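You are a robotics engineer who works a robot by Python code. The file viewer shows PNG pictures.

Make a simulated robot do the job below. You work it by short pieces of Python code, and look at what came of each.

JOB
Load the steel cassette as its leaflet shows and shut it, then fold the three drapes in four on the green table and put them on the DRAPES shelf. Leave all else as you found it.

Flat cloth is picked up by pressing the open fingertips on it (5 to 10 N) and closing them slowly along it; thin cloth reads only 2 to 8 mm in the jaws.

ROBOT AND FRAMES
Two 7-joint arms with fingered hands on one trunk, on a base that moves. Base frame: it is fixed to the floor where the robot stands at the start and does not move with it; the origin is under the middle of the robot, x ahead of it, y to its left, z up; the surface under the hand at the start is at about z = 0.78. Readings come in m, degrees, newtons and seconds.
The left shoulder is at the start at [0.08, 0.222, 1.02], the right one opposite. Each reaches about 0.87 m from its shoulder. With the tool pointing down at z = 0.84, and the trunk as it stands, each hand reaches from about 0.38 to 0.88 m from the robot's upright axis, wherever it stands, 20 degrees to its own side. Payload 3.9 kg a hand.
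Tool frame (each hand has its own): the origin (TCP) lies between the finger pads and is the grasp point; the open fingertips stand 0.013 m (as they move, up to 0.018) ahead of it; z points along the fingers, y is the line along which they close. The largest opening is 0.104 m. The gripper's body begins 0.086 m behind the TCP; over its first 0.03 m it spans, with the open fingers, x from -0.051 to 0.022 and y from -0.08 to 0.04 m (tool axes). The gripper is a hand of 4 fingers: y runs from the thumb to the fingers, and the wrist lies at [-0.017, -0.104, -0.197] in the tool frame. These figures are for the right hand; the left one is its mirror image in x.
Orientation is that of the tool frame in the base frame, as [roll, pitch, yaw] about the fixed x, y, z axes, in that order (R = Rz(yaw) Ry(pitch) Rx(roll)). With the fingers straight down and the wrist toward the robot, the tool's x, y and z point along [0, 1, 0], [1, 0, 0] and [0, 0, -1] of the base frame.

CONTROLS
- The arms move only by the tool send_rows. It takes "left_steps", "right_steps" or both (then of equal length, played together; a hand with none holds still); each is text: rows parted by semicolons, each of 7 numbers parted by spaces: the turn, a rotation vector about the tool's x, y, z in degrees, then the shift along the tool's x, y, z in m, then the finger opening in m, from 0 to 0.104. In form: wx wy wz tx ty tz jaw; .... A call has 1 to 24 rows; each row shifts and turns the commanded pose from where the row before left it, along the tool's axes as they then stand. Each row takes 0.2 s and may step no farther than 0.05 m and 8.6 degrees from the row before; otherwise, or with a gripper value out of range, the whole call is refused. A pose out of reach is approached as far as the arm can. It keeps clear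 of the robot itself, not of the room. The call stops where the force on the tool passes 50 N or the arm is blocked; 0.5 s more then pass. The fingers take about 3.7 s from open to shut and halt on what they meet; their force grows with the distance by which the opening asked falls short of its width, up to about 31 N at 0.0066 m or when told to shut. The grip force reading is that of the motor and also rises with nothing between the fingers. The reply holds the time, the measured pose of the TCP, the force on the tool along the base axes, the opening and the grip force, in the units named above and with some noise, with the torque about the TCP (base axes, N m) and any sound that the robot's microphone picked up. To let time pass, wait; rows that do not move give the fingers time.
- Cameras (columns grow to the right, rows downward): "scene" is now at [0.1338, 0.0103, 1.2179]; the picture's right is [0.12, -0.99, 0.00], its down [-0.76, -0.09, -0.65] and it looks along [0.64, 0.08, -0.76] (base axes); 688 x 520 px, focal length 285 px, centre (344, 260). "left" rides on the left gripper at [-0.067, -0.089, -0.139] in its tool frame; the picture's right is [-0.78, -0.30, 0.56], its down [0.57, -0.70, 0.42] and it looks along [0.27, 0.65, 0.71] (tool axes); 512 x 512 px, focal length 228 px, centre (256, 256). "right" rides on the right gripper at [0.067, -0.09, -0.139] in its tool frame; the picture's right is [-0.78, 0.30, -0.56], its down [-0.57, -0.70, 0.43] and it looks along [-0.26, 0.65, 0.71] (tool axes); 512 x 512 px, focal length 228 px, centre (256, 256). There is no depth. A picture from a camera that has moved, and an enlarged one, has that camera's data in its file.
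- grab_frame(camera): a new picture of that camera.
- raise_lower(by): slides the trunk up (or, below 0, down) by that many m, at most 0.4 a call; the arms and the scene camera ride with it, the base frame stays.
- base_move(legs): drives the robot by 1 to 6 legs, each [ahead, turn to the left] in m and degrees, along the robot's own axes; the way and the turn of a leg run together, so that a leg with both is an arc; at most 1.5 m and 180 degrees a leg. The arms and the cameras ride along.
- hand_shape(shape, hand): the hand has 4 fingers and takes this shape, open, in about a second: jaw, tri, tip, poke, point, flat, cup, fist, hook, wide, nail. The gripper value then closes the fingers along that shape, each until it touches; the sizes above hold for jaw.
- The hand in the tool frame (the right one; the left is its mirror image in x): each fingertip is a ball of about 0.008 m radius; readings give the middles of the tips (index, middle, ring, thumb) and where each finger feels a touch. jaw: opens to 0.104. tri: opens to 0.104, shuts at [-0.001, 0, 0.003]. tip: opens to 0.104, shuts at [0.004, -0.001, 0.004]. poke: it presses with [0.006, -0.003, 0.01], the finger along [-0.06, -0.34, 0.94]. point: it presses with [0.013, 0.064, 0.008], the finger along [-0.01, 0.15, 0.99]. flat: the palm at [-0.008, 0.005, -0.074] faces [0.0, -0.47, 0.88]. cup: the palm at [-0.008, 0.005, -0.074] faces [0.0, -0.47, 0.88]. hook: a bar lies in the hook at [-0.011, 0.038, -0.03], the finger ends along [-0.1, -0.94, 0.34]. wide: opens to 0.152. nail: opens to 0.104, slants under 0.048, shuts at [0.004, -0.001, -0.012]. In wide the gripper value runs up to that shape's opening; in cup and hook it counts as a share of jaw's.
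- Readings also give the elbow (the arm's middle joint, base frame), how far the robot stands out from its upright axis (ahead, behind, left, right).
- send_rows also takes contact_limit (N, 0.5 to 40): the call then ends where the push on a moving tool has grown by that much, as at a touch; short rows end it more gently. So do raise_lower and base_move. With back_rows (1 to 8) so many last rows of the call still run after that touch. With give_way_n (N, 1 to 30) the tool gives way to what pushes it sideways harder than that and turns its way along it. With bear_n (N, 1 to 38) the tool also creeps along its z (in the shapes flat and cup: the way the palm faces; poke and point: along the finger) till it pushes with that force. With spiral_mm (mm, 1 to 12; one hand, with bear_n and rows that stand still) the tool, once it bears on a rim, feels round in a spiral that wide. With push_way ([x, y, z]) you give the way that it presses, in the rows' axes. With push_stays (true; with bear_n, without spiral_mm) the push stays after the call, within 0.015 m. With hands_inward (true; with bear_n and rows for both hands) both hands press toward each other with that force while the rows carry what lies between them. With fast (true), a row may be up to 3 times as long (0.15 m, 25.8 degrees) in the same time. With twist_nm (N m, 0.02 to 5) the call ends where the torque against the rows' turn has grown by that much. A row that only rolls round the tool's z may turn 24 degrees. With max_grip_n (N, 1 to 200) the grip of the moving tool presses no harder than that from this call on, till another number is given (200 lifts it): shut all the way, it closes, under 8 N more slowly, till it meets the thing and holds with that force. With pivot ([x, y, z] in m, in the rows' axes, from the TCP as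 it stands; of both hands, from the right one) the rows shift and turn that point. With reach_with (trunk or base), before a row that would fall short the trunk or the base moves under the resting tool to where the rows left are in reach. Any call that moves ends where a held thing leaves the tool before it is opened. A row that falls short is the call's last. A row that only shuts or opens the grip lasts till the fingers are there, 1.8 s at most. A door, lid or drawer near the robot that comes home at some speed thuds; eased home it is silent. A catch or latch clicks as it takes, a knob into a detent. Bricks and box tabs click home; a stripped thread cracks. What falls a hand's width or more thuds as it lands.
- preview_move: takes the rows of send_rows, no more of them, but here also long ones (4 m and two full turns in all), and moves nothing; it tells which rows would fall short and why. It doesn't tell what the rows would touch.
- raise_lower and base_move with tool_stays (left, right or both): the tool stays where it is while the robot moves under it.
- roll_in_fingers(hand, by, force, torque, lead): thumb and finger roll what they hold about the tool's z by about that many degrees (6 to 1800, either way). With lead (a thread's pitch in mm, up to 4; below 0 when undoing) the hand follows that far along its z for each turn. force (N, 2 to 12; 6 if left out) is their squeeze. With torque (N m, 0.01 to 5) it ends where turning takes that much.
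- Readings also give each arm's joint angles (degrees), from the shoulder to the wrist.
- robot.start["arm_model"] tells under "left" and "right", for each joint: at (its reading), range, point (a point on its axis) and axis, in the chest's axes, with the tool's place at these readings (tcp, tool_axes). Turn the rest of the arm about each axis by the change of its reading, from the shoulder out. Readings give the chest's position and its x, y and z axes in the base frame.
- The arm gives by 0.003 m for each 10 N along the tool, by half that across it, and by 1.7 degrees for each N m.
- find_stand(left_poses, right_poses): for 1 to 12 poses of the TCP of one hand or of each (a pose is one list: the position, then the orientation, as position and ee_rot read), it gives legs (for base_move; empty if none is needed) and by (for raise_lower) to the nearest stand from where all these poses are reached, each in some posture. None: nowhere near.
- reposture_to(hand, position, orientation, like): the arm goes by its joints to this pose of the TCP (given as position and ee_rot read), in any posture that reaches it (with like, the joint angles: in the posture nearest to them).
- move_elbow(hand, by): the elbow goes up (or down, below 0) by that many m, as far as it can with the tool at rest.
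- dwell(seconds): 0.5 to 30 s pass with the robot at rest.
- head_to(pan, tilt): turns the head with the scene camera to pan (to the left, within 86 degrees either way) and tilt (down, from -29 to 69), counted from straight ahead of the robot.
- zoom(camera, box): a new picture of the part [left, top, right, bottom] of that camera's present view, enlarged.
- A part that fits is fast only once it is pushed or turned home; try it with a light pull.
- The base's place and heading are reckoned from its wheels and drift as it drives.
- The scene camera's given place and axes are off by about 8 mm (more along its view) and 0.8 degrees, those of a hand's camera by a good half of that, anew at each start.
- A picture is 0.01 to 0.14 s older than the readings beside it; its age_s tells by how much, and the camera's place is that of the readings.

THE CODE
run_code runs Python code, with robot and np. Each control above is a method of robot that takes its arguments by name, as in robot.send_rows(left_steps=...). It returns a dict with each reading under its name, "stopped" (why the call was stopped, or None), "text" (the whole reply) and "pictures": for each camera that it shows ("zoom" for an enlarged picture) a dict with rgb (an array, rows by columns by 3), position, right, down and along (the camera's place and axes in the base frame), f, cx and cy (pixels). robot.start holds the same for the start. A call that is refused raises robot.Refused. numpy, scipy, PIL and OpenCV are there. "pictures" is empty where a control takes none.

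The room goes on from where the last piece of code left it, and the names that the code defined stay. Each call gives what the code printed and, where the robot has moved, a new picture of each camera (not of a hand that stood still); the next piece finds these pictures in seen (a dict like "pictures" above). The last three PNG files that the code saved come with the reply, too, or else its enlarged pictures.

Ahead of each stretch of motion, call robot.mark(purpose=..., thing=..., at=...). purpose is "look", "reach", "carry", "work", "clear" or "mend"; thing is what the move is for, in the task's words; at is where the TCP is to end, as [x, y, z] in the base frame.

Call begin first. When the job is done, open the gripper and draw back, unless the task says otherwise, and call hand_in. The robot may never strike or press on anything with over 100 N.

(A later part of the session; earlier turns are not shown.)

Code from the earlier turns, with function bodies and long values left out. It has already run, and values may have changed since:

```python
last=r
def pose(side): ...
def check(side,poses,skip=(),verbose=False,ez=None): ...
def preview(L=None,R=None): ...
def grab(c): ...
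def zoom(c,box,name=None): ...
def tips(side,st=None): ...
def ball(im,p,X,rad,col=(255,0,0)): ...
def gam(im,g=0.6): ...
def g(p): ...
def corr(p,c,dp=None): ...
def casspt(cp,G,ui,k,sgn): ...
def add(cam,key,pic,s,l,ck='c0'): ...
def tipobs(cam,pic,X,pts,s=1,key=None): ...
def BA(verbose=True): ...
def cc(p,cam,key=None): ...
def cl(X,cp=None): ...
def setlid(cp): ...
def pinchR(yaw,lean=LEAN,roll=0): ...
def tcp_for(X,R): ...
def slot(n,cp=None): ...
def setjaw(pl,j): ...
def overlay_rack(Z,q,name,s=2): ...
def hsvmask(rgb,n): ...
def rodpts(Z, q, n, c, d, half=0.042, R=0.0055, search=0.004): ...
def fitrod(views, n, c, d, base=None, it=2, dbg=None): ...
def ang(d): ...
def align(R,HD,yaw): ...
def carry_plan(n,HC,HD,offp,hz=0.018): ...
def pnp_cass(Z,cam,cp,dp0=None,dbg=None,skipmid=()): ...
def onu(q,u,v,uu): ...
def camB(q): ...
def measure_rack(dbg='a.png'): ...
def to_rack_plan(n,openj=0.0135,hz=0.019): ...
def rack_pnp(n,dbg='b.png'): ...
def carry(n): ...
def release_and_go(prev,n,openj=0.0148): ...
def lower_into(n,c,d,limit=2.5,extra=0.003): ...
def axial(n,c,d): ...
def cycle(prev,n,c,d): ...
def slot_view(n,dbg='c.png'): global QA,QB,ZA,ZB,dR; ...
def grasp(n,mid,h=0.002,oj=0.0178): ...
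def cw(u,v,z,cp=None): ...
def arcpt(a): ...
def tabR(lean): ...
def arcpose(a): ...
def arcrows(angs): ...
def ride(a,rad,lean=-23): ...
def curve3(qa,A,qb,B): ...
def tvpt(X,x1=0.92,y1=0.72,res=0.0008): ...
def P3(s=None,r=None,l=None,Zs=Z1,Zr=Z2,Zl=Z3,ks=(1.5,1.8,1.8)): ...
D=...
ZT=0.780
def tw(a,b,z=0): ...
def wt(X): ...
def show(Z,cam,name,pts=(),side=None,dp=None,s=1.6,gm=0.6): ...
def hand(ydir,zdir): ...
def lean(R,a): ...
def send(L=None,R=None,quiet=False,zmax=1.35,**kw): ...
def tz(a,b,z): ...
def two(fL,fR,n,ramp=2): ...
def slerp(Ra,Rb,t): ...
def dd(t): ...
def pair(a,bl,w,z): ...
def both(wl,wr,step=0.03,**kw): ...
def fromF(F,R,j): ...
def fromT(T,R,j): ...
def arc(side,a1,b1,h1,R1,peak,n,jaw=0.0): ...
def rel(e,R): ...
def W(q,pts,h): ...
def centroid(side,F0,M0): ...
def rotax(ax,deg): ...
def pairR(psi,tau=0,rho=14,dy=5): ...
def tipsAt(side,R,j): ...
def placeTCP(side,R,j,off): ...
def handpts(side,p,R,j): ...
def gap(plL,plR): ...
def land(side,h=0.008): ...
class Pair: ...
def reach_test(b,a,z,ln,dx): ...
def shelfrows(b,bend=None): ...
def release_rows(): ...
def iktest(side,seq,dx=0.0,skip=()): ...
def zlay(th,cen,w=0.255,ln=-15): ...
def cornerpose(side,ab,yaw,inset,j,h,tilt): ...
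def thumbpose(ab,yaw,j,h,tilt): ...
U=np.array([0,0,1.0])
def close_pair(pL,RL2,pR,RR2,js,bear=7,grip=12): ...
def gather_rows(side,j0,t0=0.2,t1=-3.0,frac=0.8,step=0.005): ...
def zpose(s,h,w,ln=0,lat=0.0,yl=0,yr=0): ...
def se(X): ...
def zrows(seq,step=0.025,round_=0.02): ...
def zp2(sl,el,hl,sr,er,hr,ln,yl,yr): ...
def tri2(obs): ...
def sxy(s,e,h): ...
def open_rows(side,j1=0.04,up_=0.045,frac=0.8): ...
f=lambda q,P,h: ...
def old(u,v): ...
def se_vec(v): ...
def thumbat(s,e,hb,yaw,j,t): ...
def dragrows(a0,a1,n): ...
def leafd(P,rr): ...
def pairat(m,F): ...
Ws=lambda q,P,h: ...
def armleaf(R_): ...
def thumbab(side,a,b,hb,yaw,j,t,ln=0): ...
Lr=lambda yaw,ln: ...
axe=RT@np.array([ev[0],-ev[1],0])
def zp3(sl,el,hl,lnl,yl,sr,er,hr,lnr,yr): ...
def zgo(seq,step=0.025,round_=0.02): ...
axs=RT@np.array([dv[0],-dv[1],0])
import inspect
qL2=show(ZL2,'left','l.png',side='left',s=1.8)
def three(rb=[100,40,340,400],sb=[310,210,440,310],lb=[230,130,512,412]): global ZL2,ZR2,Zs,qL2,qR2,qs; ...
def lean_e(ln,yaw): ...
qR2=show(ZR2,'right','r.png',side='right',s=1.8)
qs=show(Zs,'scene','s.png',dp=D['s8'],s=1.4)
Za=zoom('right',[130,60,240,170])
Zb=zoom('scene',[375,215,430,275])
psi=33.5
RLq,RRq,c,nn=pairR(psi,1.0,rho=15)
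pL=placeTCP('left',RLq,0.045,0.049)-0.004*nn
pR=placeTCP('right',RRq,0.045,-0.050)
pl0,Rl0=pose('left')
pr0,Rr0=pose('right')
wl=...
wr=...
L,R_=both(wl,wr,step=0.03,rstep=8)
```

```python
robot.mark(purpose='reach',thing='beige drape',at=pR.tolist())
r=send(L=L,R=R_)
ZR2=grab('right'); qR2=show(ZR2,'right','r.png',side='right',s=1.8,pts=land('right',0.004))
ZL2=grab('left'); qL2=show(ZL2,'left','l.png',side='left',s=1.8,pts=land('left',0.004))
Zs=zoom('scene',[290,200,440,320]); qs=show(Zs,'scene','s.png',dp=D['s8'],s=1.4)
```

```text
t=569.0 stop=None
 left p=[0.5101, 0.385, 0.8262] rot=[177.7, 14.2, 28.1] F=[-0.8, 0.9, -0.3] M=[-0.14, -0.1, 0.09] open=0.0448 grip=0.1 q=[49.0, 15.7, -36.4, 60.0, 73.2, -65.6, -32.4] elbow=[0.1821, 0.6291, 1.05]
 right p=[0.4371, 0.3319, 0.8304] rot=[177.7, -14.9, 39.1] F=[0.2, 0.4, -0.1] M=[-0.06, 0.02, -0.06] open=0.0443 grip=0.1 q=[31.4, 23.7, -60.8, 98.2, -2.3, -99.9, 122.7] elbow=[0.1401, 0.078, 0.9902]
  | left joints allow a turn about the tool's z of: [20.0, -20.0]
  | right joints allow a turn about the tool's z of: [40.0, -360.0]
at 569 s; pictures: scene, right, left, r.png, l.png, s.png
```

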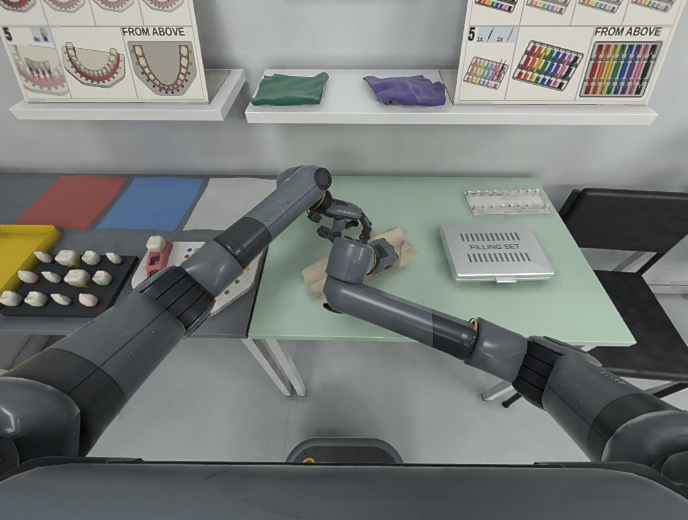

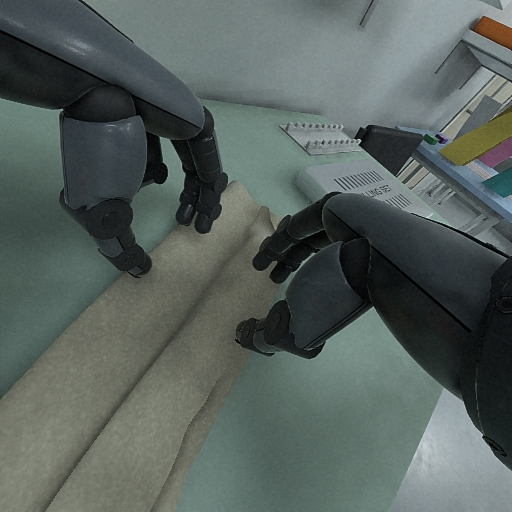

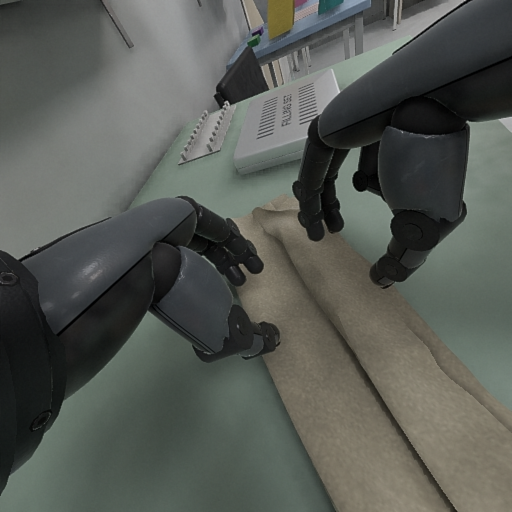

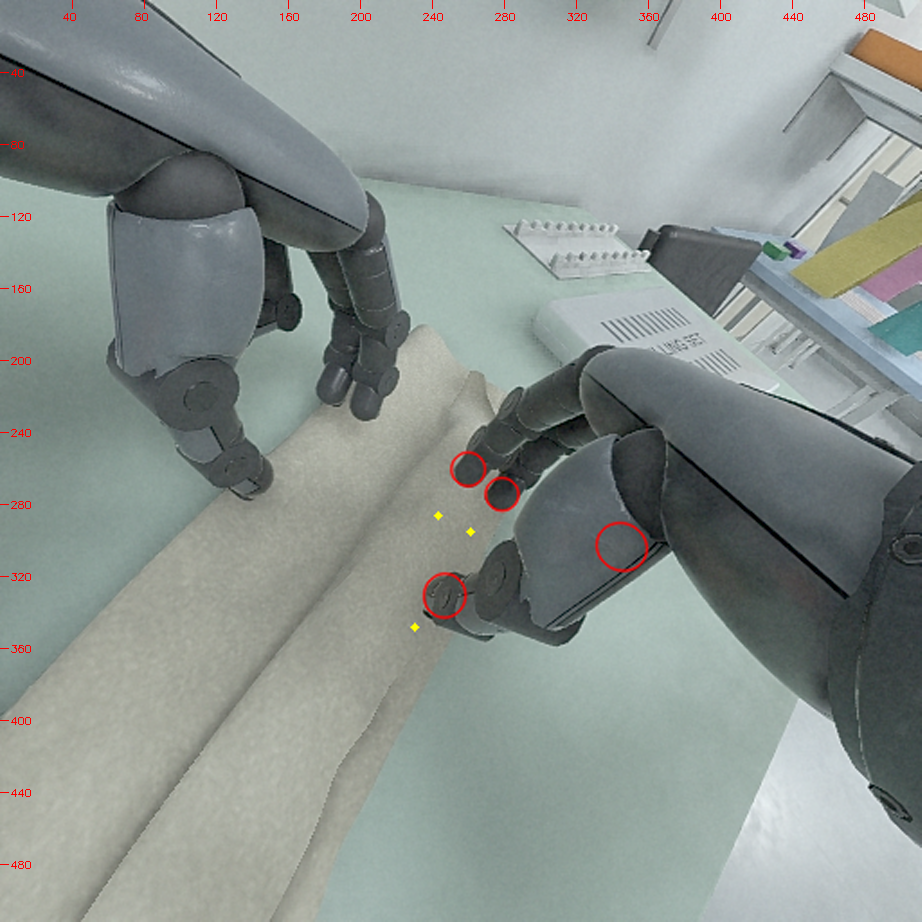

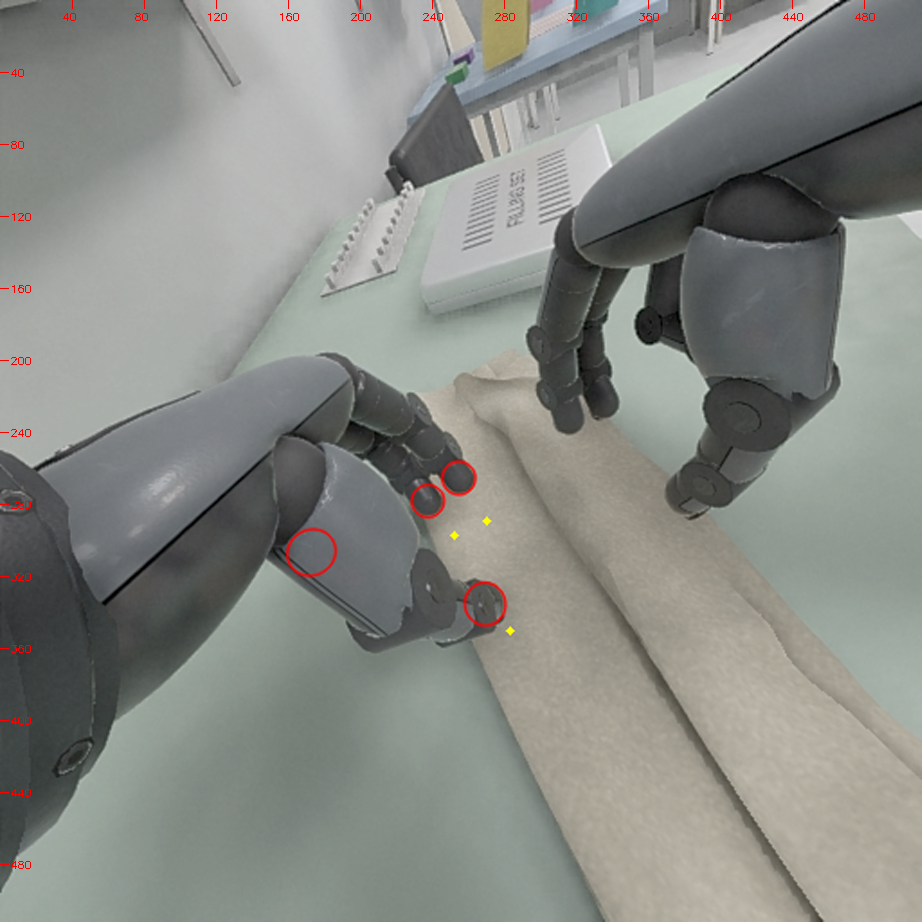

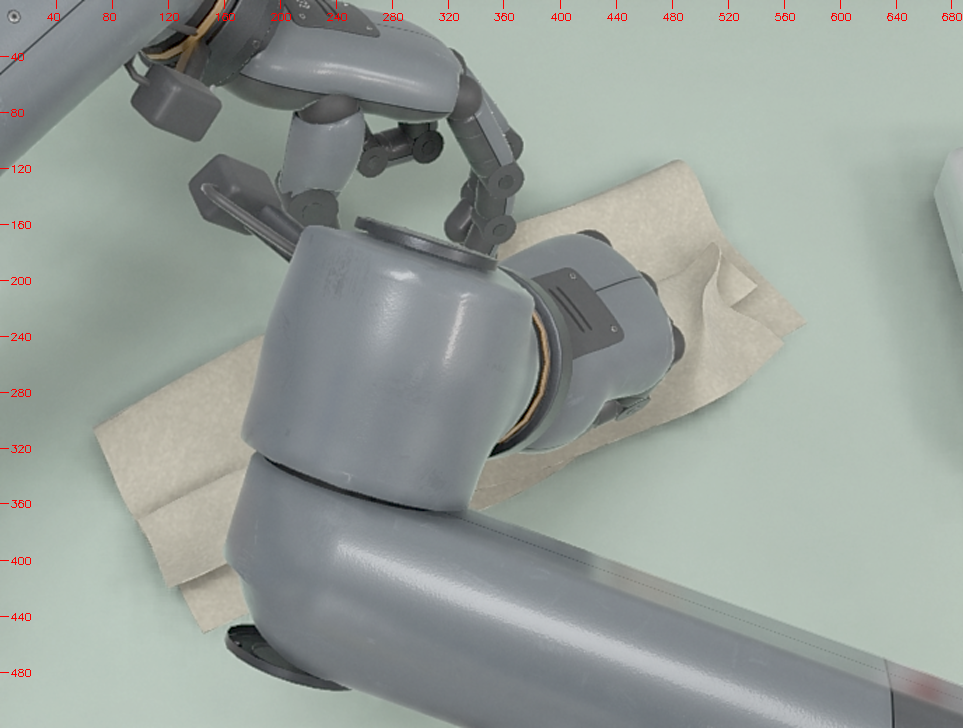

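```python
P4=np.array(f(qs,np.array([(95,430),(203,633),(680,160),(806,323),(168,587),(783,343)])/1.4,0.005)); print(P4)
print('crease mid',(P4[0]+P4[2])/2,'hem mid',(P4[1]+P4[3])/2,(P4[4]+P4[5])/2)
print('upper hem R cam',f(qR2,np.array([(335,775),(375,700),(400,670),(487,560)])/1.8,0.005),'L cam',f(qL2,np.array([(775,630),(735,590),(680,510),(625,440)])/1.8,0.005))
print('crease',f(qL2,np.array([(490,690),(432,520)])/1.8,0.006),f(qR2,np.array([(215,505),(300,420)])/1.8,0.006))
print('tips',[se(t).tolist() for t in tips('left')[[0,1,3]]],[se(t).tolist() for t in tips('right')[[0,1,3]]])
Za=zoom('scene',[300,200,350,245]); qa=show(Za,'scene','s.png',dp=D['s8'],s=1.2)
Zb=zoom('right',[170,270,300,420]); qb=show(Zb,'right','r.png',s=1.6,pts=land('right',0.004))
```

```text
[[ 0.073 -0.127]
 [-0.042 -0.136]
 [ 0.064  0.196]
 [-0.049  0.181]
 [-0.015 -0.137]
 [-0.053  0.164]]
crease mid [0.0685 0.0345] hem mid [-0.0455  0.0225] [-0.034   0.0135]
upper hem R cam [[-0.03, -0.069], [-0.032, -0.043], [-0.037, -0.028], [-0.056, 0.041]] L cam [[-0.029, -0.061], [-0.029, -0.043], [-0.038, -0.004], [-0.046, 0.046]]
crease [[0.079, -0.027], [0.07, 0.069]] [[0.072, -0.004], [0.073, 0.062]]
tips [[0.043, 0.05, 0.047], [0.062, 0.052, 0.041], [0.059, -0.009, 0.042]] [[-0.022, 0.051, 0.05], [-0.043, 0.053, 0.044], [-0.035, -0.009, 0.047]]
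at 569 s; pictures: s.png, r.png
```

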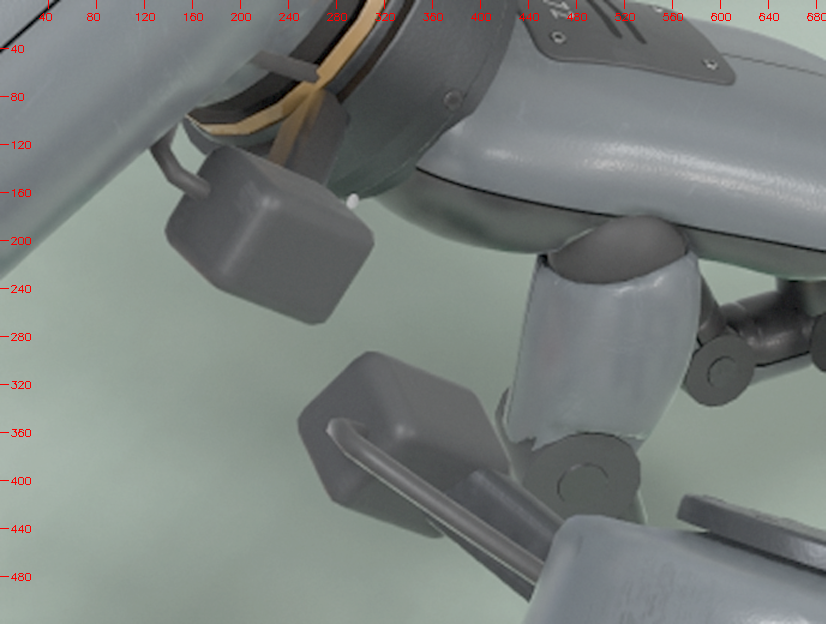

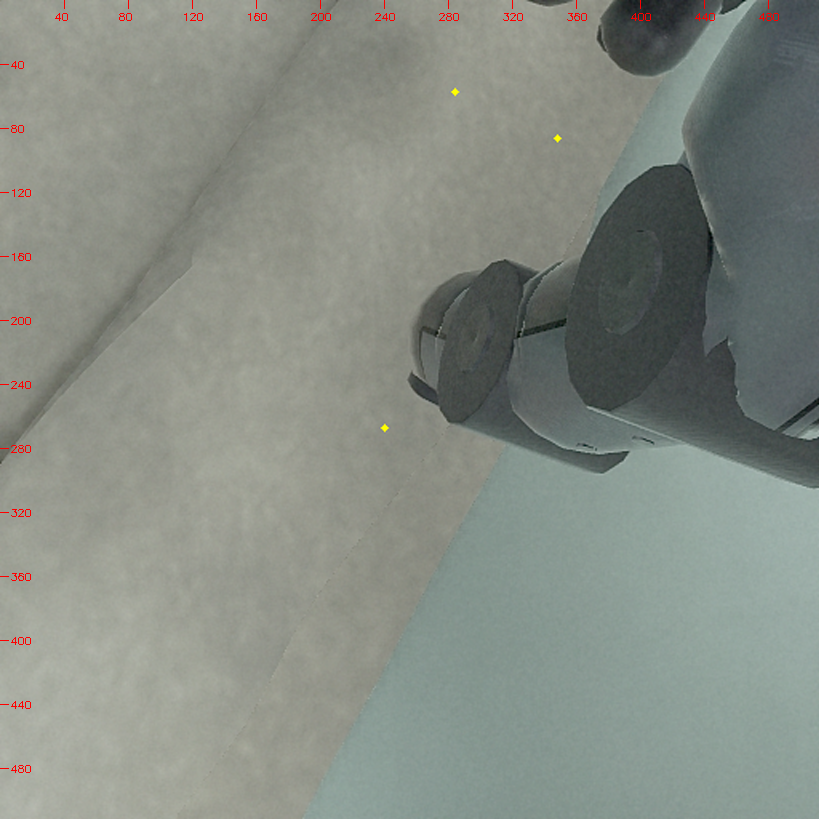

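```python
pL2=pL+axs*0.003+axe*0.006; pR2=pR+axs*0.003-axe*0.001; pL2[2]=ZT+0.024; pR2[2]=ZT+0.028
L,R_=both([(pL2,RLq,0.045)],[(pR2,RRq,0.045)],step=0.012)
L+= [L[-1]]*2; R_+=[R_[-1]]*2
print(gap(L,R_))
robot.mark(purpose='reach',thing='beige drape',at=pR2.tolist())
r=send(L=L,R=R_,quiet=True)
FL0=np.array(last['left_force']); ML0=np.array(last['left_moment']); FR0=np.array(last['right_force']); MR0=np.array(last['right_moment'])
print(FL0,ML0,FR0,MR0)
robot.mark(purpose='work',thing='beige drape',at=(pR2-U*0.01).tolist())
r=send(L=[(*pose('left'),0.045)]*4,R=[(*pose('right'),0.045)]*4,bear_n=7)
print(centroid('left',FL0,ML0),centroid('right',FR0,MR0))
print('tips',[se(t).tolist() for t in tips('left')[[0,1,3]]],[se(t).tolist() for t in tips('right')[[0,1,3]]])
```

```text
[0.018 0.019 0.019 0.019]
[-1.   0.8 -0.3] [-0.14 -0.11  0.11] [0.3 0.3 0. ] [-0.03  0.04 -0.04]
t=571.2 stop=None
 left p=[0.5131, 0.3803, 0.7942] rot=[177.3, 14.9, 28.0] F=[-0.1, 1.1, 3.8] M=[-0.14, -0.11, 0.08] open=0.0452 grip=0.1 q=[51.2, 11.5, -36.1, 49.0, 75.2, -62.7, -39.2] elbow=[0.1879, 0.6062, 1.055]
 right p=[0.4409, 0.3355, 0.7992] rot=[177.5, -15.0, 39.2] F=[-0.1, 0.0, 4.9] M=[-0.14, -0.01, -0.05] open=0.0446 grip=0.1 q=[30.8, 21.9, -62.4, 92.2, -3.7, -95.4, 124.4] elbow=[0.136, 0.0871, 0.9849]
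  | left_mean force: [-0.41, 1.04, 0.74]
  | left_touch: [-, [0.0166, 0.028, 0.0124], -, -]
  | right_mean force: [0.36, 0.22, 1.17]
  | left joints allow a turn about the tool's z of: [10.0, -20.0]
  | right joints allow a turn about the tool's z of: [50.0, -260.0]
(array([0., 0.]), array([0.9, 0.3, 4.1])) (array([-0.0061,  0.0239]), array([-0.4, -0.3,  4.9]))
tips [[0.042, 0.055, 0.015], [0.061, 0.058, 0.009], [0.059, -0.004, 0.01]] [[-0.017, 0.05, 0.019], [-0.037, 0.052, 0.013], [-0.03, -0.01, 0.015]]
at 571 s; pictures: scene, right, left
```

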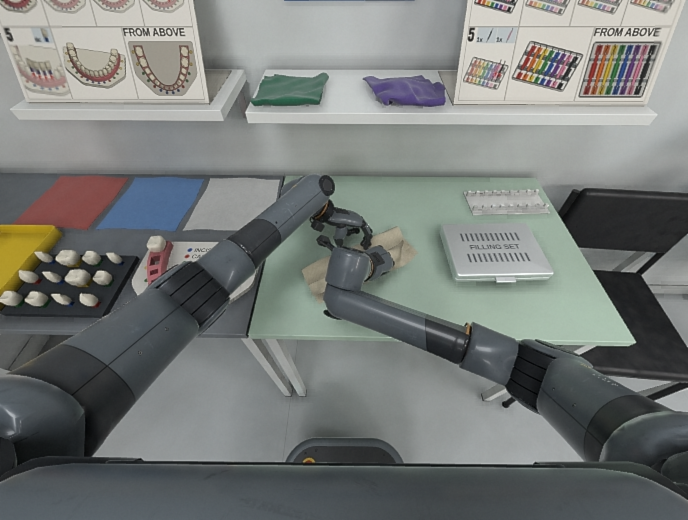

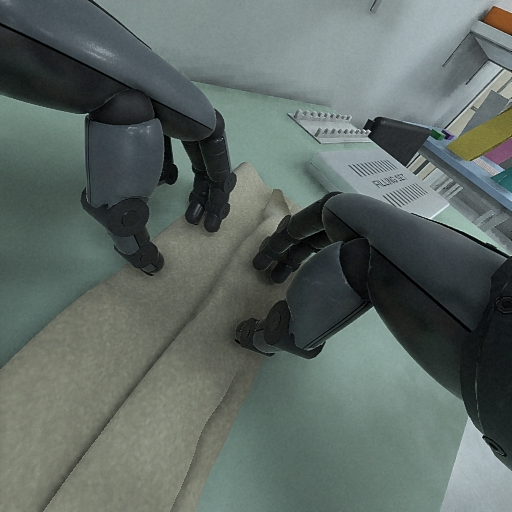

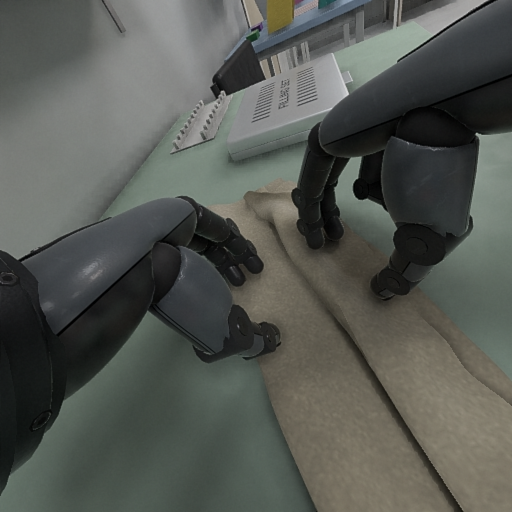

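```python
def close2(jl,tl,tr,bear=7.5,mg=14):
    pl,Rl=pose('left'); pr,Rr=pose('right')
    L=[(pl,rotax(c,-a)@Rl,j) for j,a in zip(jl,tl)]; R_=[(pr,rotax(c,-a)@Rr,j) for j,a in zip(jl,tr)]
    r=send(L=L,R=R_,bear_n=bear,max_grip_n=mg)
    print(centroid('left',FL0,ML0),centroid('right',FR0,MR0))
    print('tips',[se(t).tolist() for t in tips('left')[[0,1,3]]],[se(t).tolist() for t in tips('right')[[0,1,3]]])
    return r
r=close2([0.045,0.045,0.041,0.037,0.033],[0,0,0.2,0.5,0.8],[0.8,1.3,1.5,1.8,2.1])
```

```text
t=572.8 stop=None
 left p=[0.5135, 0.3785, 0.7922] rot=[176.4, 14.8, 27.8] F=[0.5, -0.1, 5.6] M=[-0.17, -0.2, 0.08] open=0.025 grip=3.7 q=[50.9, 11.3, -35.8, 48.8, 75.5, -62.0, -40.1] elbow=[0.187, 0.606, 1.0529]
 right p=[0.4423, 0.3361, 0.7973] rot=[175.3, -14.8, 39.7] F=[0.3, -0.2, 4.9] M=[-0.16, -0.02, -0.06] open=0.025 grip=3.1 q=[31.3, 21.2, -63.7, 90.8, -5.3, -95.9, 124.9] elbow=[0.1381, 0.091, 0.9848]
  | left_touch: [-, [0.0156, 0.0155, 0.0099], -, -]
  | left joints allow a turn about the tool's z of: [10.0, -20.0]
  | right joints allow a turn about the tool's z of: [50.0, -260.0]
(array([0.0108, 0.0118]), array([ 1.5, -0.9,  5.9])) (array([-0.0073,  0.0283]), array([ 0. , -0.5,  4.9]))
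tips [[0.044, 0.046, 0.012], [0.064, 0.047, 0.009], [0.056, 0.018, 0.012]] [[-0.019, 0.041, 0.018], [-0.037, 0.04, 0.014], [-0.027, 0.008, 0.015]]
at 573 s; pictures: scene, right, left
```

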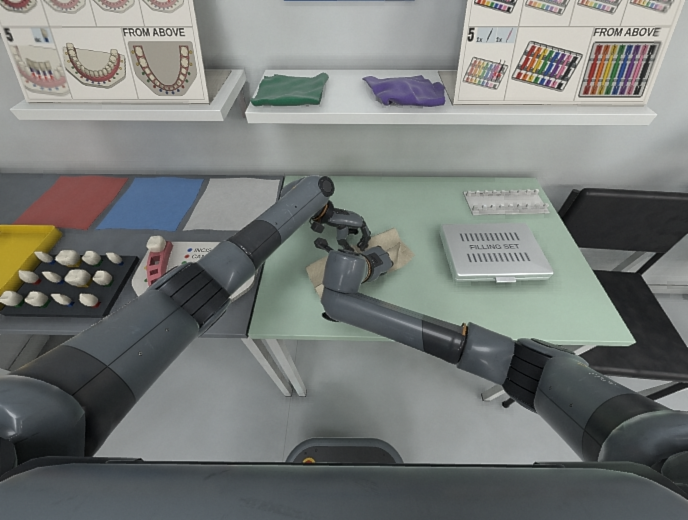

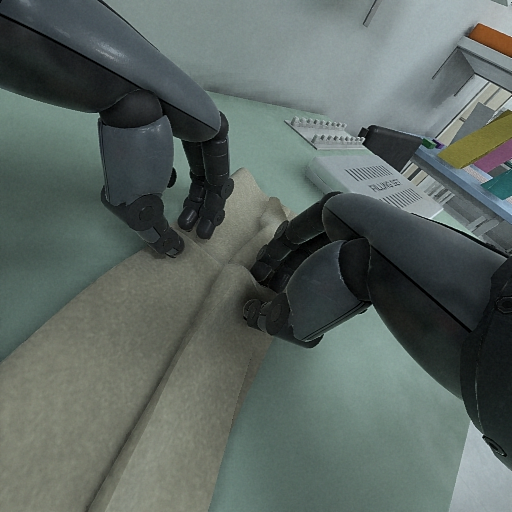

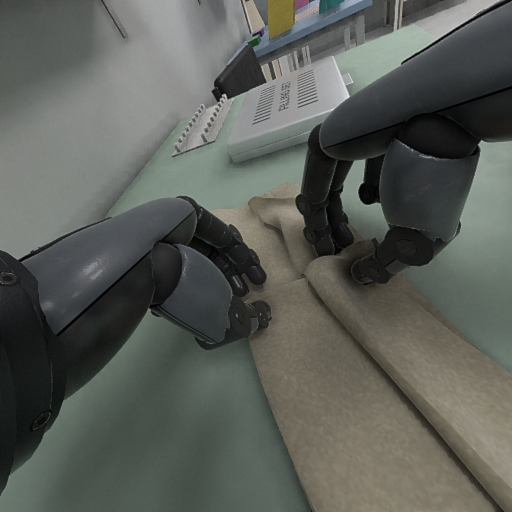

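```python
Zb=zoom('right',[130,180,320,370]); qb=show(Zb,'right','r.png',s=1.8)
Za=zoom('left',[210,180,410,380]); qa=show(Za,'left','l.png',s=1.8)
Zs=zoom('scene',[290,200,440,320]); qs=show(Zs,'scene','s.png',dp=D['s8'],s=1.4)
```

```text
at 573 s; pictures: r.png, l.png, s.png
```

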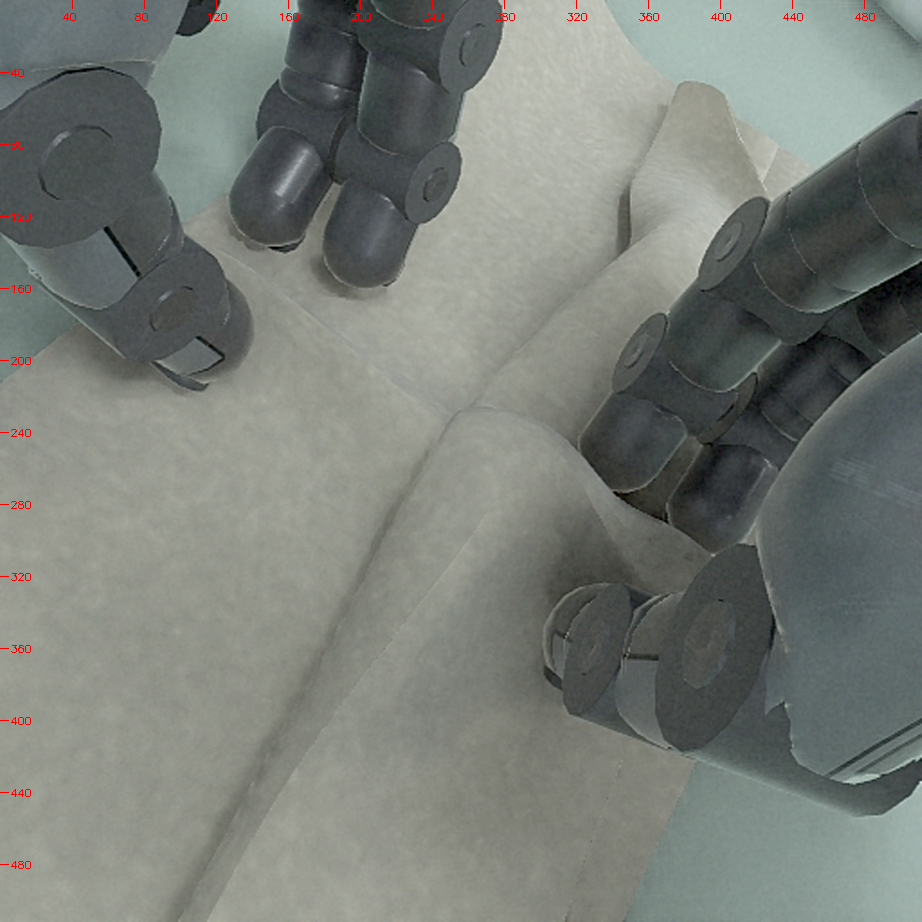

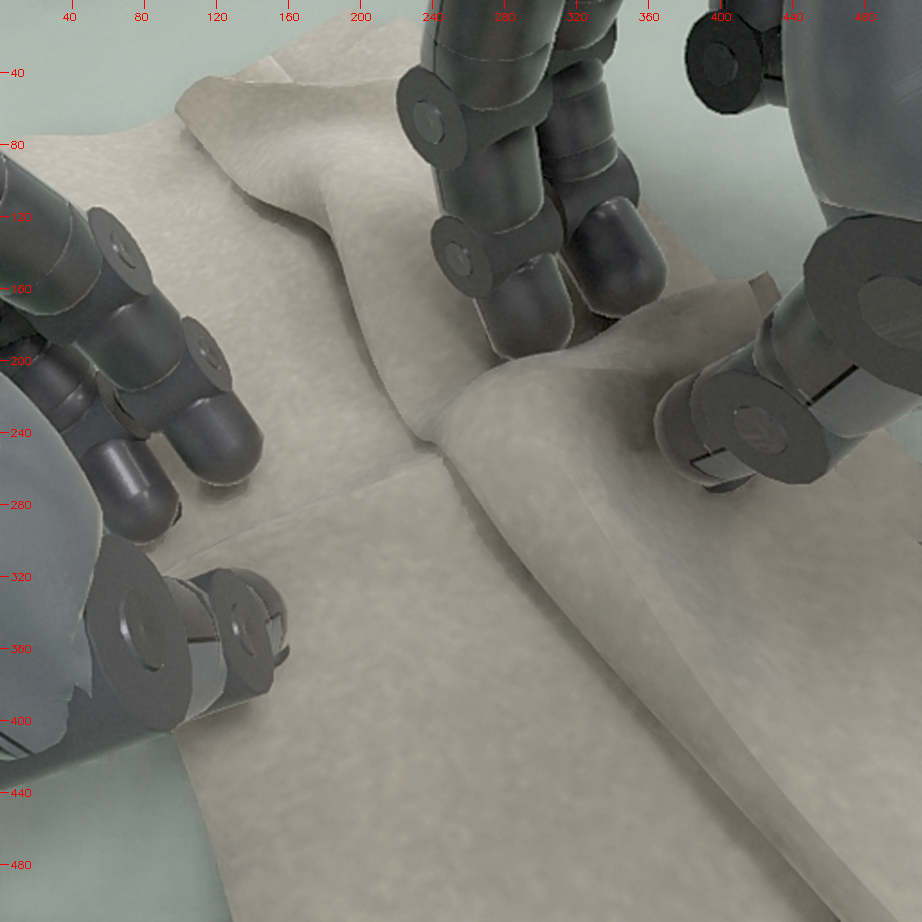

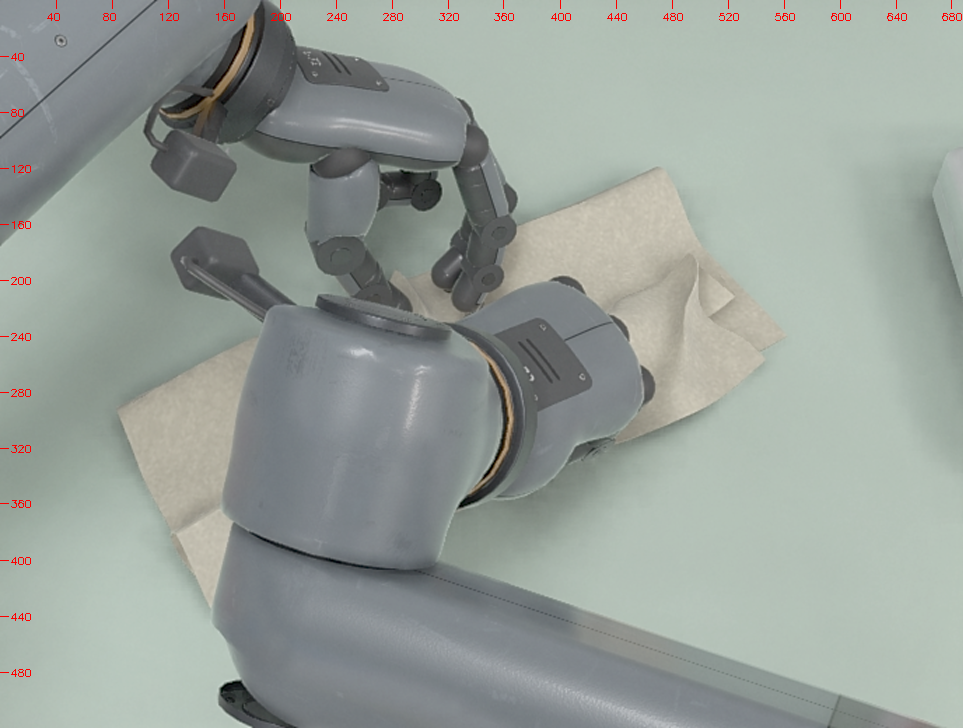

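```python
r=close2([0.025,0.022,0.018,0.014,0.0,0.0],[0.6,1.2,1.8,2.3,2.8,3.0],[0.8,1.5,2.0,2.5,3.0,3.2],bear=8)
Zb=zoom('right',[130,180,320,370]); qb=show(Zb,'right','r.png',s=1.8)
Za=zoom('left',[210,180,410,380]); qa=show(Za,'left','l.png',s=1.8)
Zs=zoom('scene',[290,200,440,320]); qs=show(Zs,'scene','s.png',dp=D['s8'],s=1.4)
```

```text
t=574.8 stop=None
 left p=[0.513, 0.3773, 0.7912] rot=[173.4, 14.2, 26.9] F=[-0.4, -0.1, 7.6] M=[-0.16, -0.21, 0.06] open=0.0142 grip=13.5 q=[49.1, 11.8, -34.6, 50.4, 76.6, -60.8, -42.5] elbow=[0.1819, 0.6098, 1.047]
 right p=[0.442, 0.3372, 0.7963] rot=[171.9, -14.6, 40.7] F=[0.5, 0.2, 8.7] M=[-0.12, -0.01, -0.05] open=0.0149 grip=13.9 q=[31.9, 20.3, -65.5, 89.0, -7.7, -96.8, 125.7] elbow=[0.1393, 0.0959, 0.9848]
  | left_touch: [-, [0.0159, 0.0081, 0.0088], -, -]
  | left joints allow a turn about the tool's z of: [10.0, -20.0]
  | right joints allow a turn about the tool's z of: [50.0, -260.0]
(array([0.0098, 0.0082]), array([ 0.6, -0.9,  7.9])) (array([-0.0023,  0.0116]), array([ 0.2, -0.1,  8.7]))
tips [[0.044, 0.04, 0.013], [0.063, 0.043, 0.009], [0.054, 0.026, 0.011]] [[-0.017, 0.034, 0.017], [-0.037, 0.033, 0.014], [-0.025, 0.016, 0.017]]
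at 575 s; pictures: scene, right, left, r.png, l.png, s.png
```

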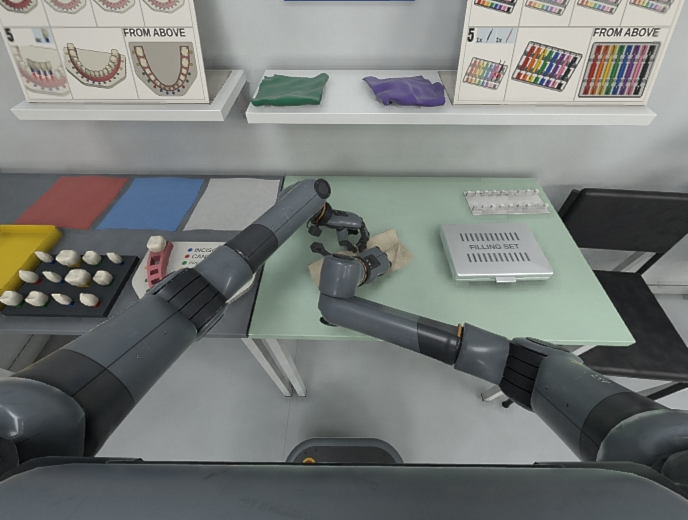

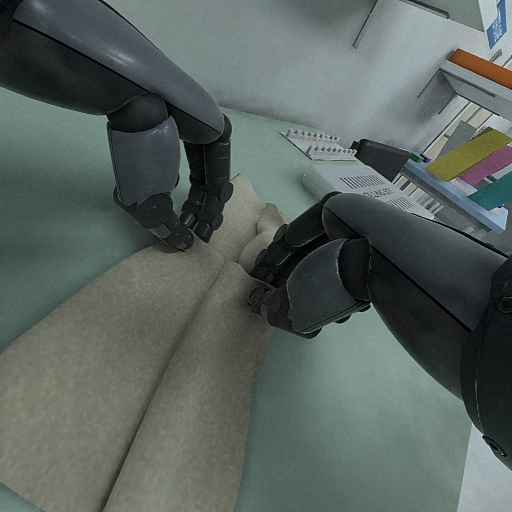

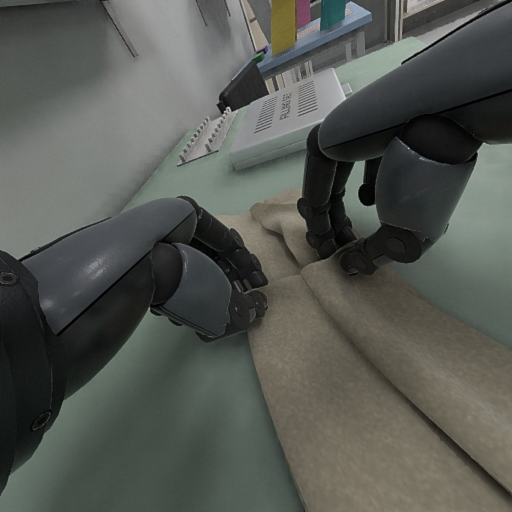

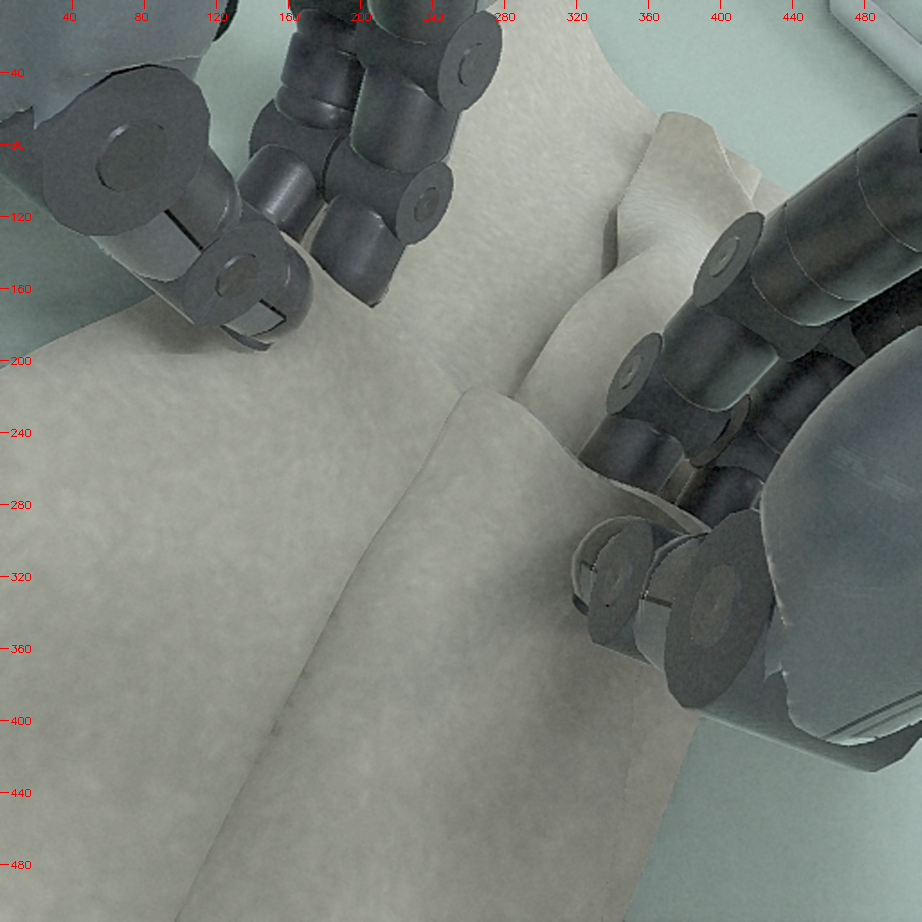

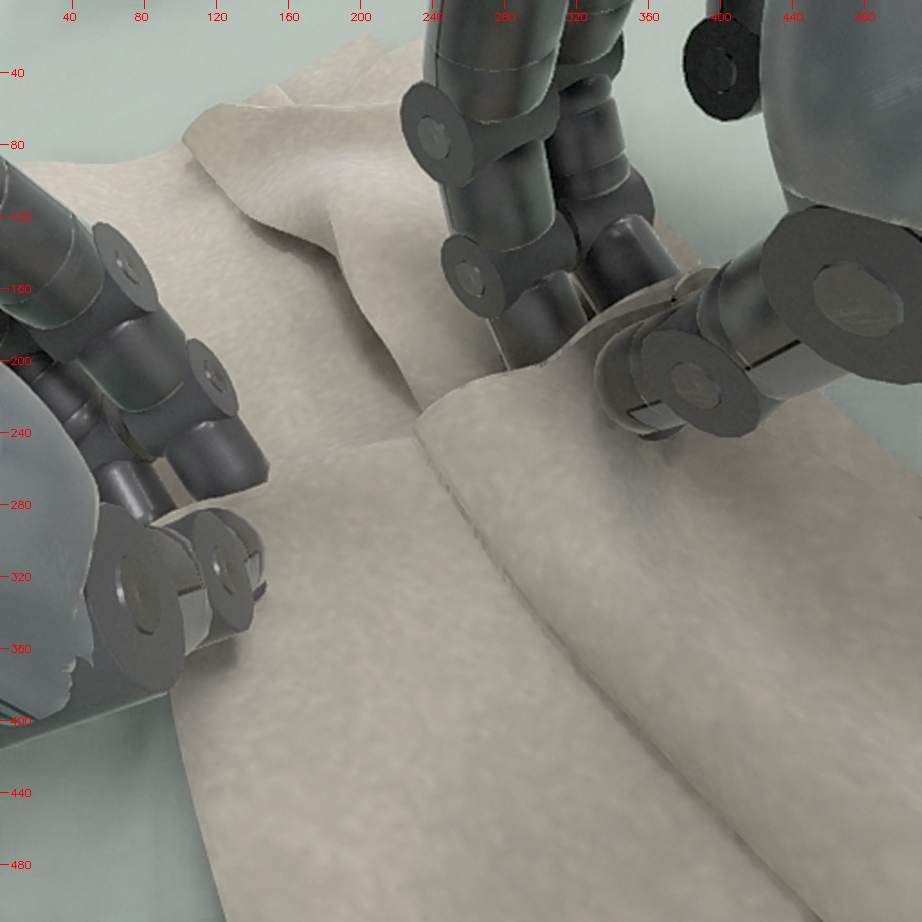

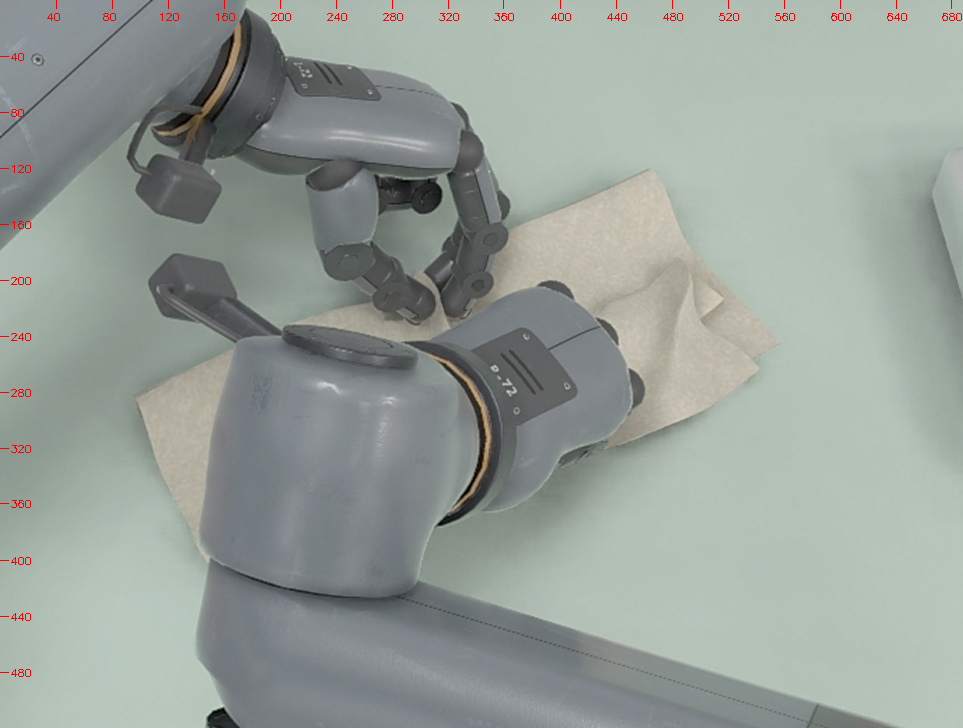

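```python
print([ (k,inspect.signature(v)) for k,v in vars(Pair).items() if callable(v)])
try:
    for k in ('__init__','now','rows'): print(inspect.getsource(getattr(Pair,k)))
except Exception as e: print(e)
pl,Rl=pose('left'); pr,Rr=pose('right')
dz=[0.004,0.010,0.018,0.028,0.04]
L=[(pl+U*d,Rl,0.0) for d in dz]; R_=[(pr+U*(d*0.92),Rr,0.0) for d in dz]
robot.mark(purpose='work',thing='beige drape',at=R_[-1][0].tolist())
r=send(L=L,R=R_,max_grip_n=14)
Zb=zoom('right',[100,150,350,400]); qb=show(Zb,'right','r.png',s=1.8)
Za=zoom('left',[190,150,440,400]); qa=show(Za,'left','l.png',s=1.8)
```

```text
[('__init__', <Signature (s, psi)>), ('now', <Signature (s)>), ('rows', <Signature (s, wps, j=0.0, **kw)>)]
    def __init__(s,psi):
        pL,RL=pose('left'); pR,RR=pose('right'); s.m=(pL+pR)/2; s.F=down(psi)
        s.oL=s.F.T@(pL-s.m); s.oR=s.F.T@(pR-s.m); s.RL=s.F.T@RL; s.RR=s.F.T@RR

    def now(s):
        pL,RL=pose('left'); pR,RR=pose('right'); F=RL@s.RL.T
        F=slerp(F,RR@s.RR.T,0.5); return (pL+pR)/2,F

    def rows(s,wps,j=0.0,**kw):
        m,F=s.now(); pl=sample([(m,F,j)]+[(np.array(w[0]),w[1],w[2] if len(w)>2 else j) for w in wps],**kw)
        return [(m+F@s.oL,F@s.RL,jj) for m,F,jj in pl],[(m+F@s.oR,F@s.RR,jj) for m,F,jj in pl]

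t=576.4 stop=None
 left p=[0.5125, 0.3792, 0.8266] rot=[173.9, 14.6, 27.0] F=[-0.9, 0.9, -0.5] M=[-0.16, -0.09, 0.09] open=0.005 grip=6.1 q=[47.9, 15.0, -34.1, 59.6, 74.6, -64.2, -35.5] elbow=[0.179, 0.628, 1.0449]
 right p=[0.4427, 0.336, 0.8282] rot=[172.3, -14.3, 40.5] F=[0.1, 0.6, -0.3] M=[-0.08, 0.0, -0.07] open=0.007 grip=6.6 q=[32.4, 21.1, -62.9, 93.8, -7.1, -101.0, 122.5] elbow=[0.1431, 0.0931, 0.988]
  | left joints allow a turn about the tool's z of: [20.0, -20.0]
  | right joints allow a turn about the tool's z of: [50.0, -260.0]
at 577 s; pictures: scene, right, left, r.png, l.png
```

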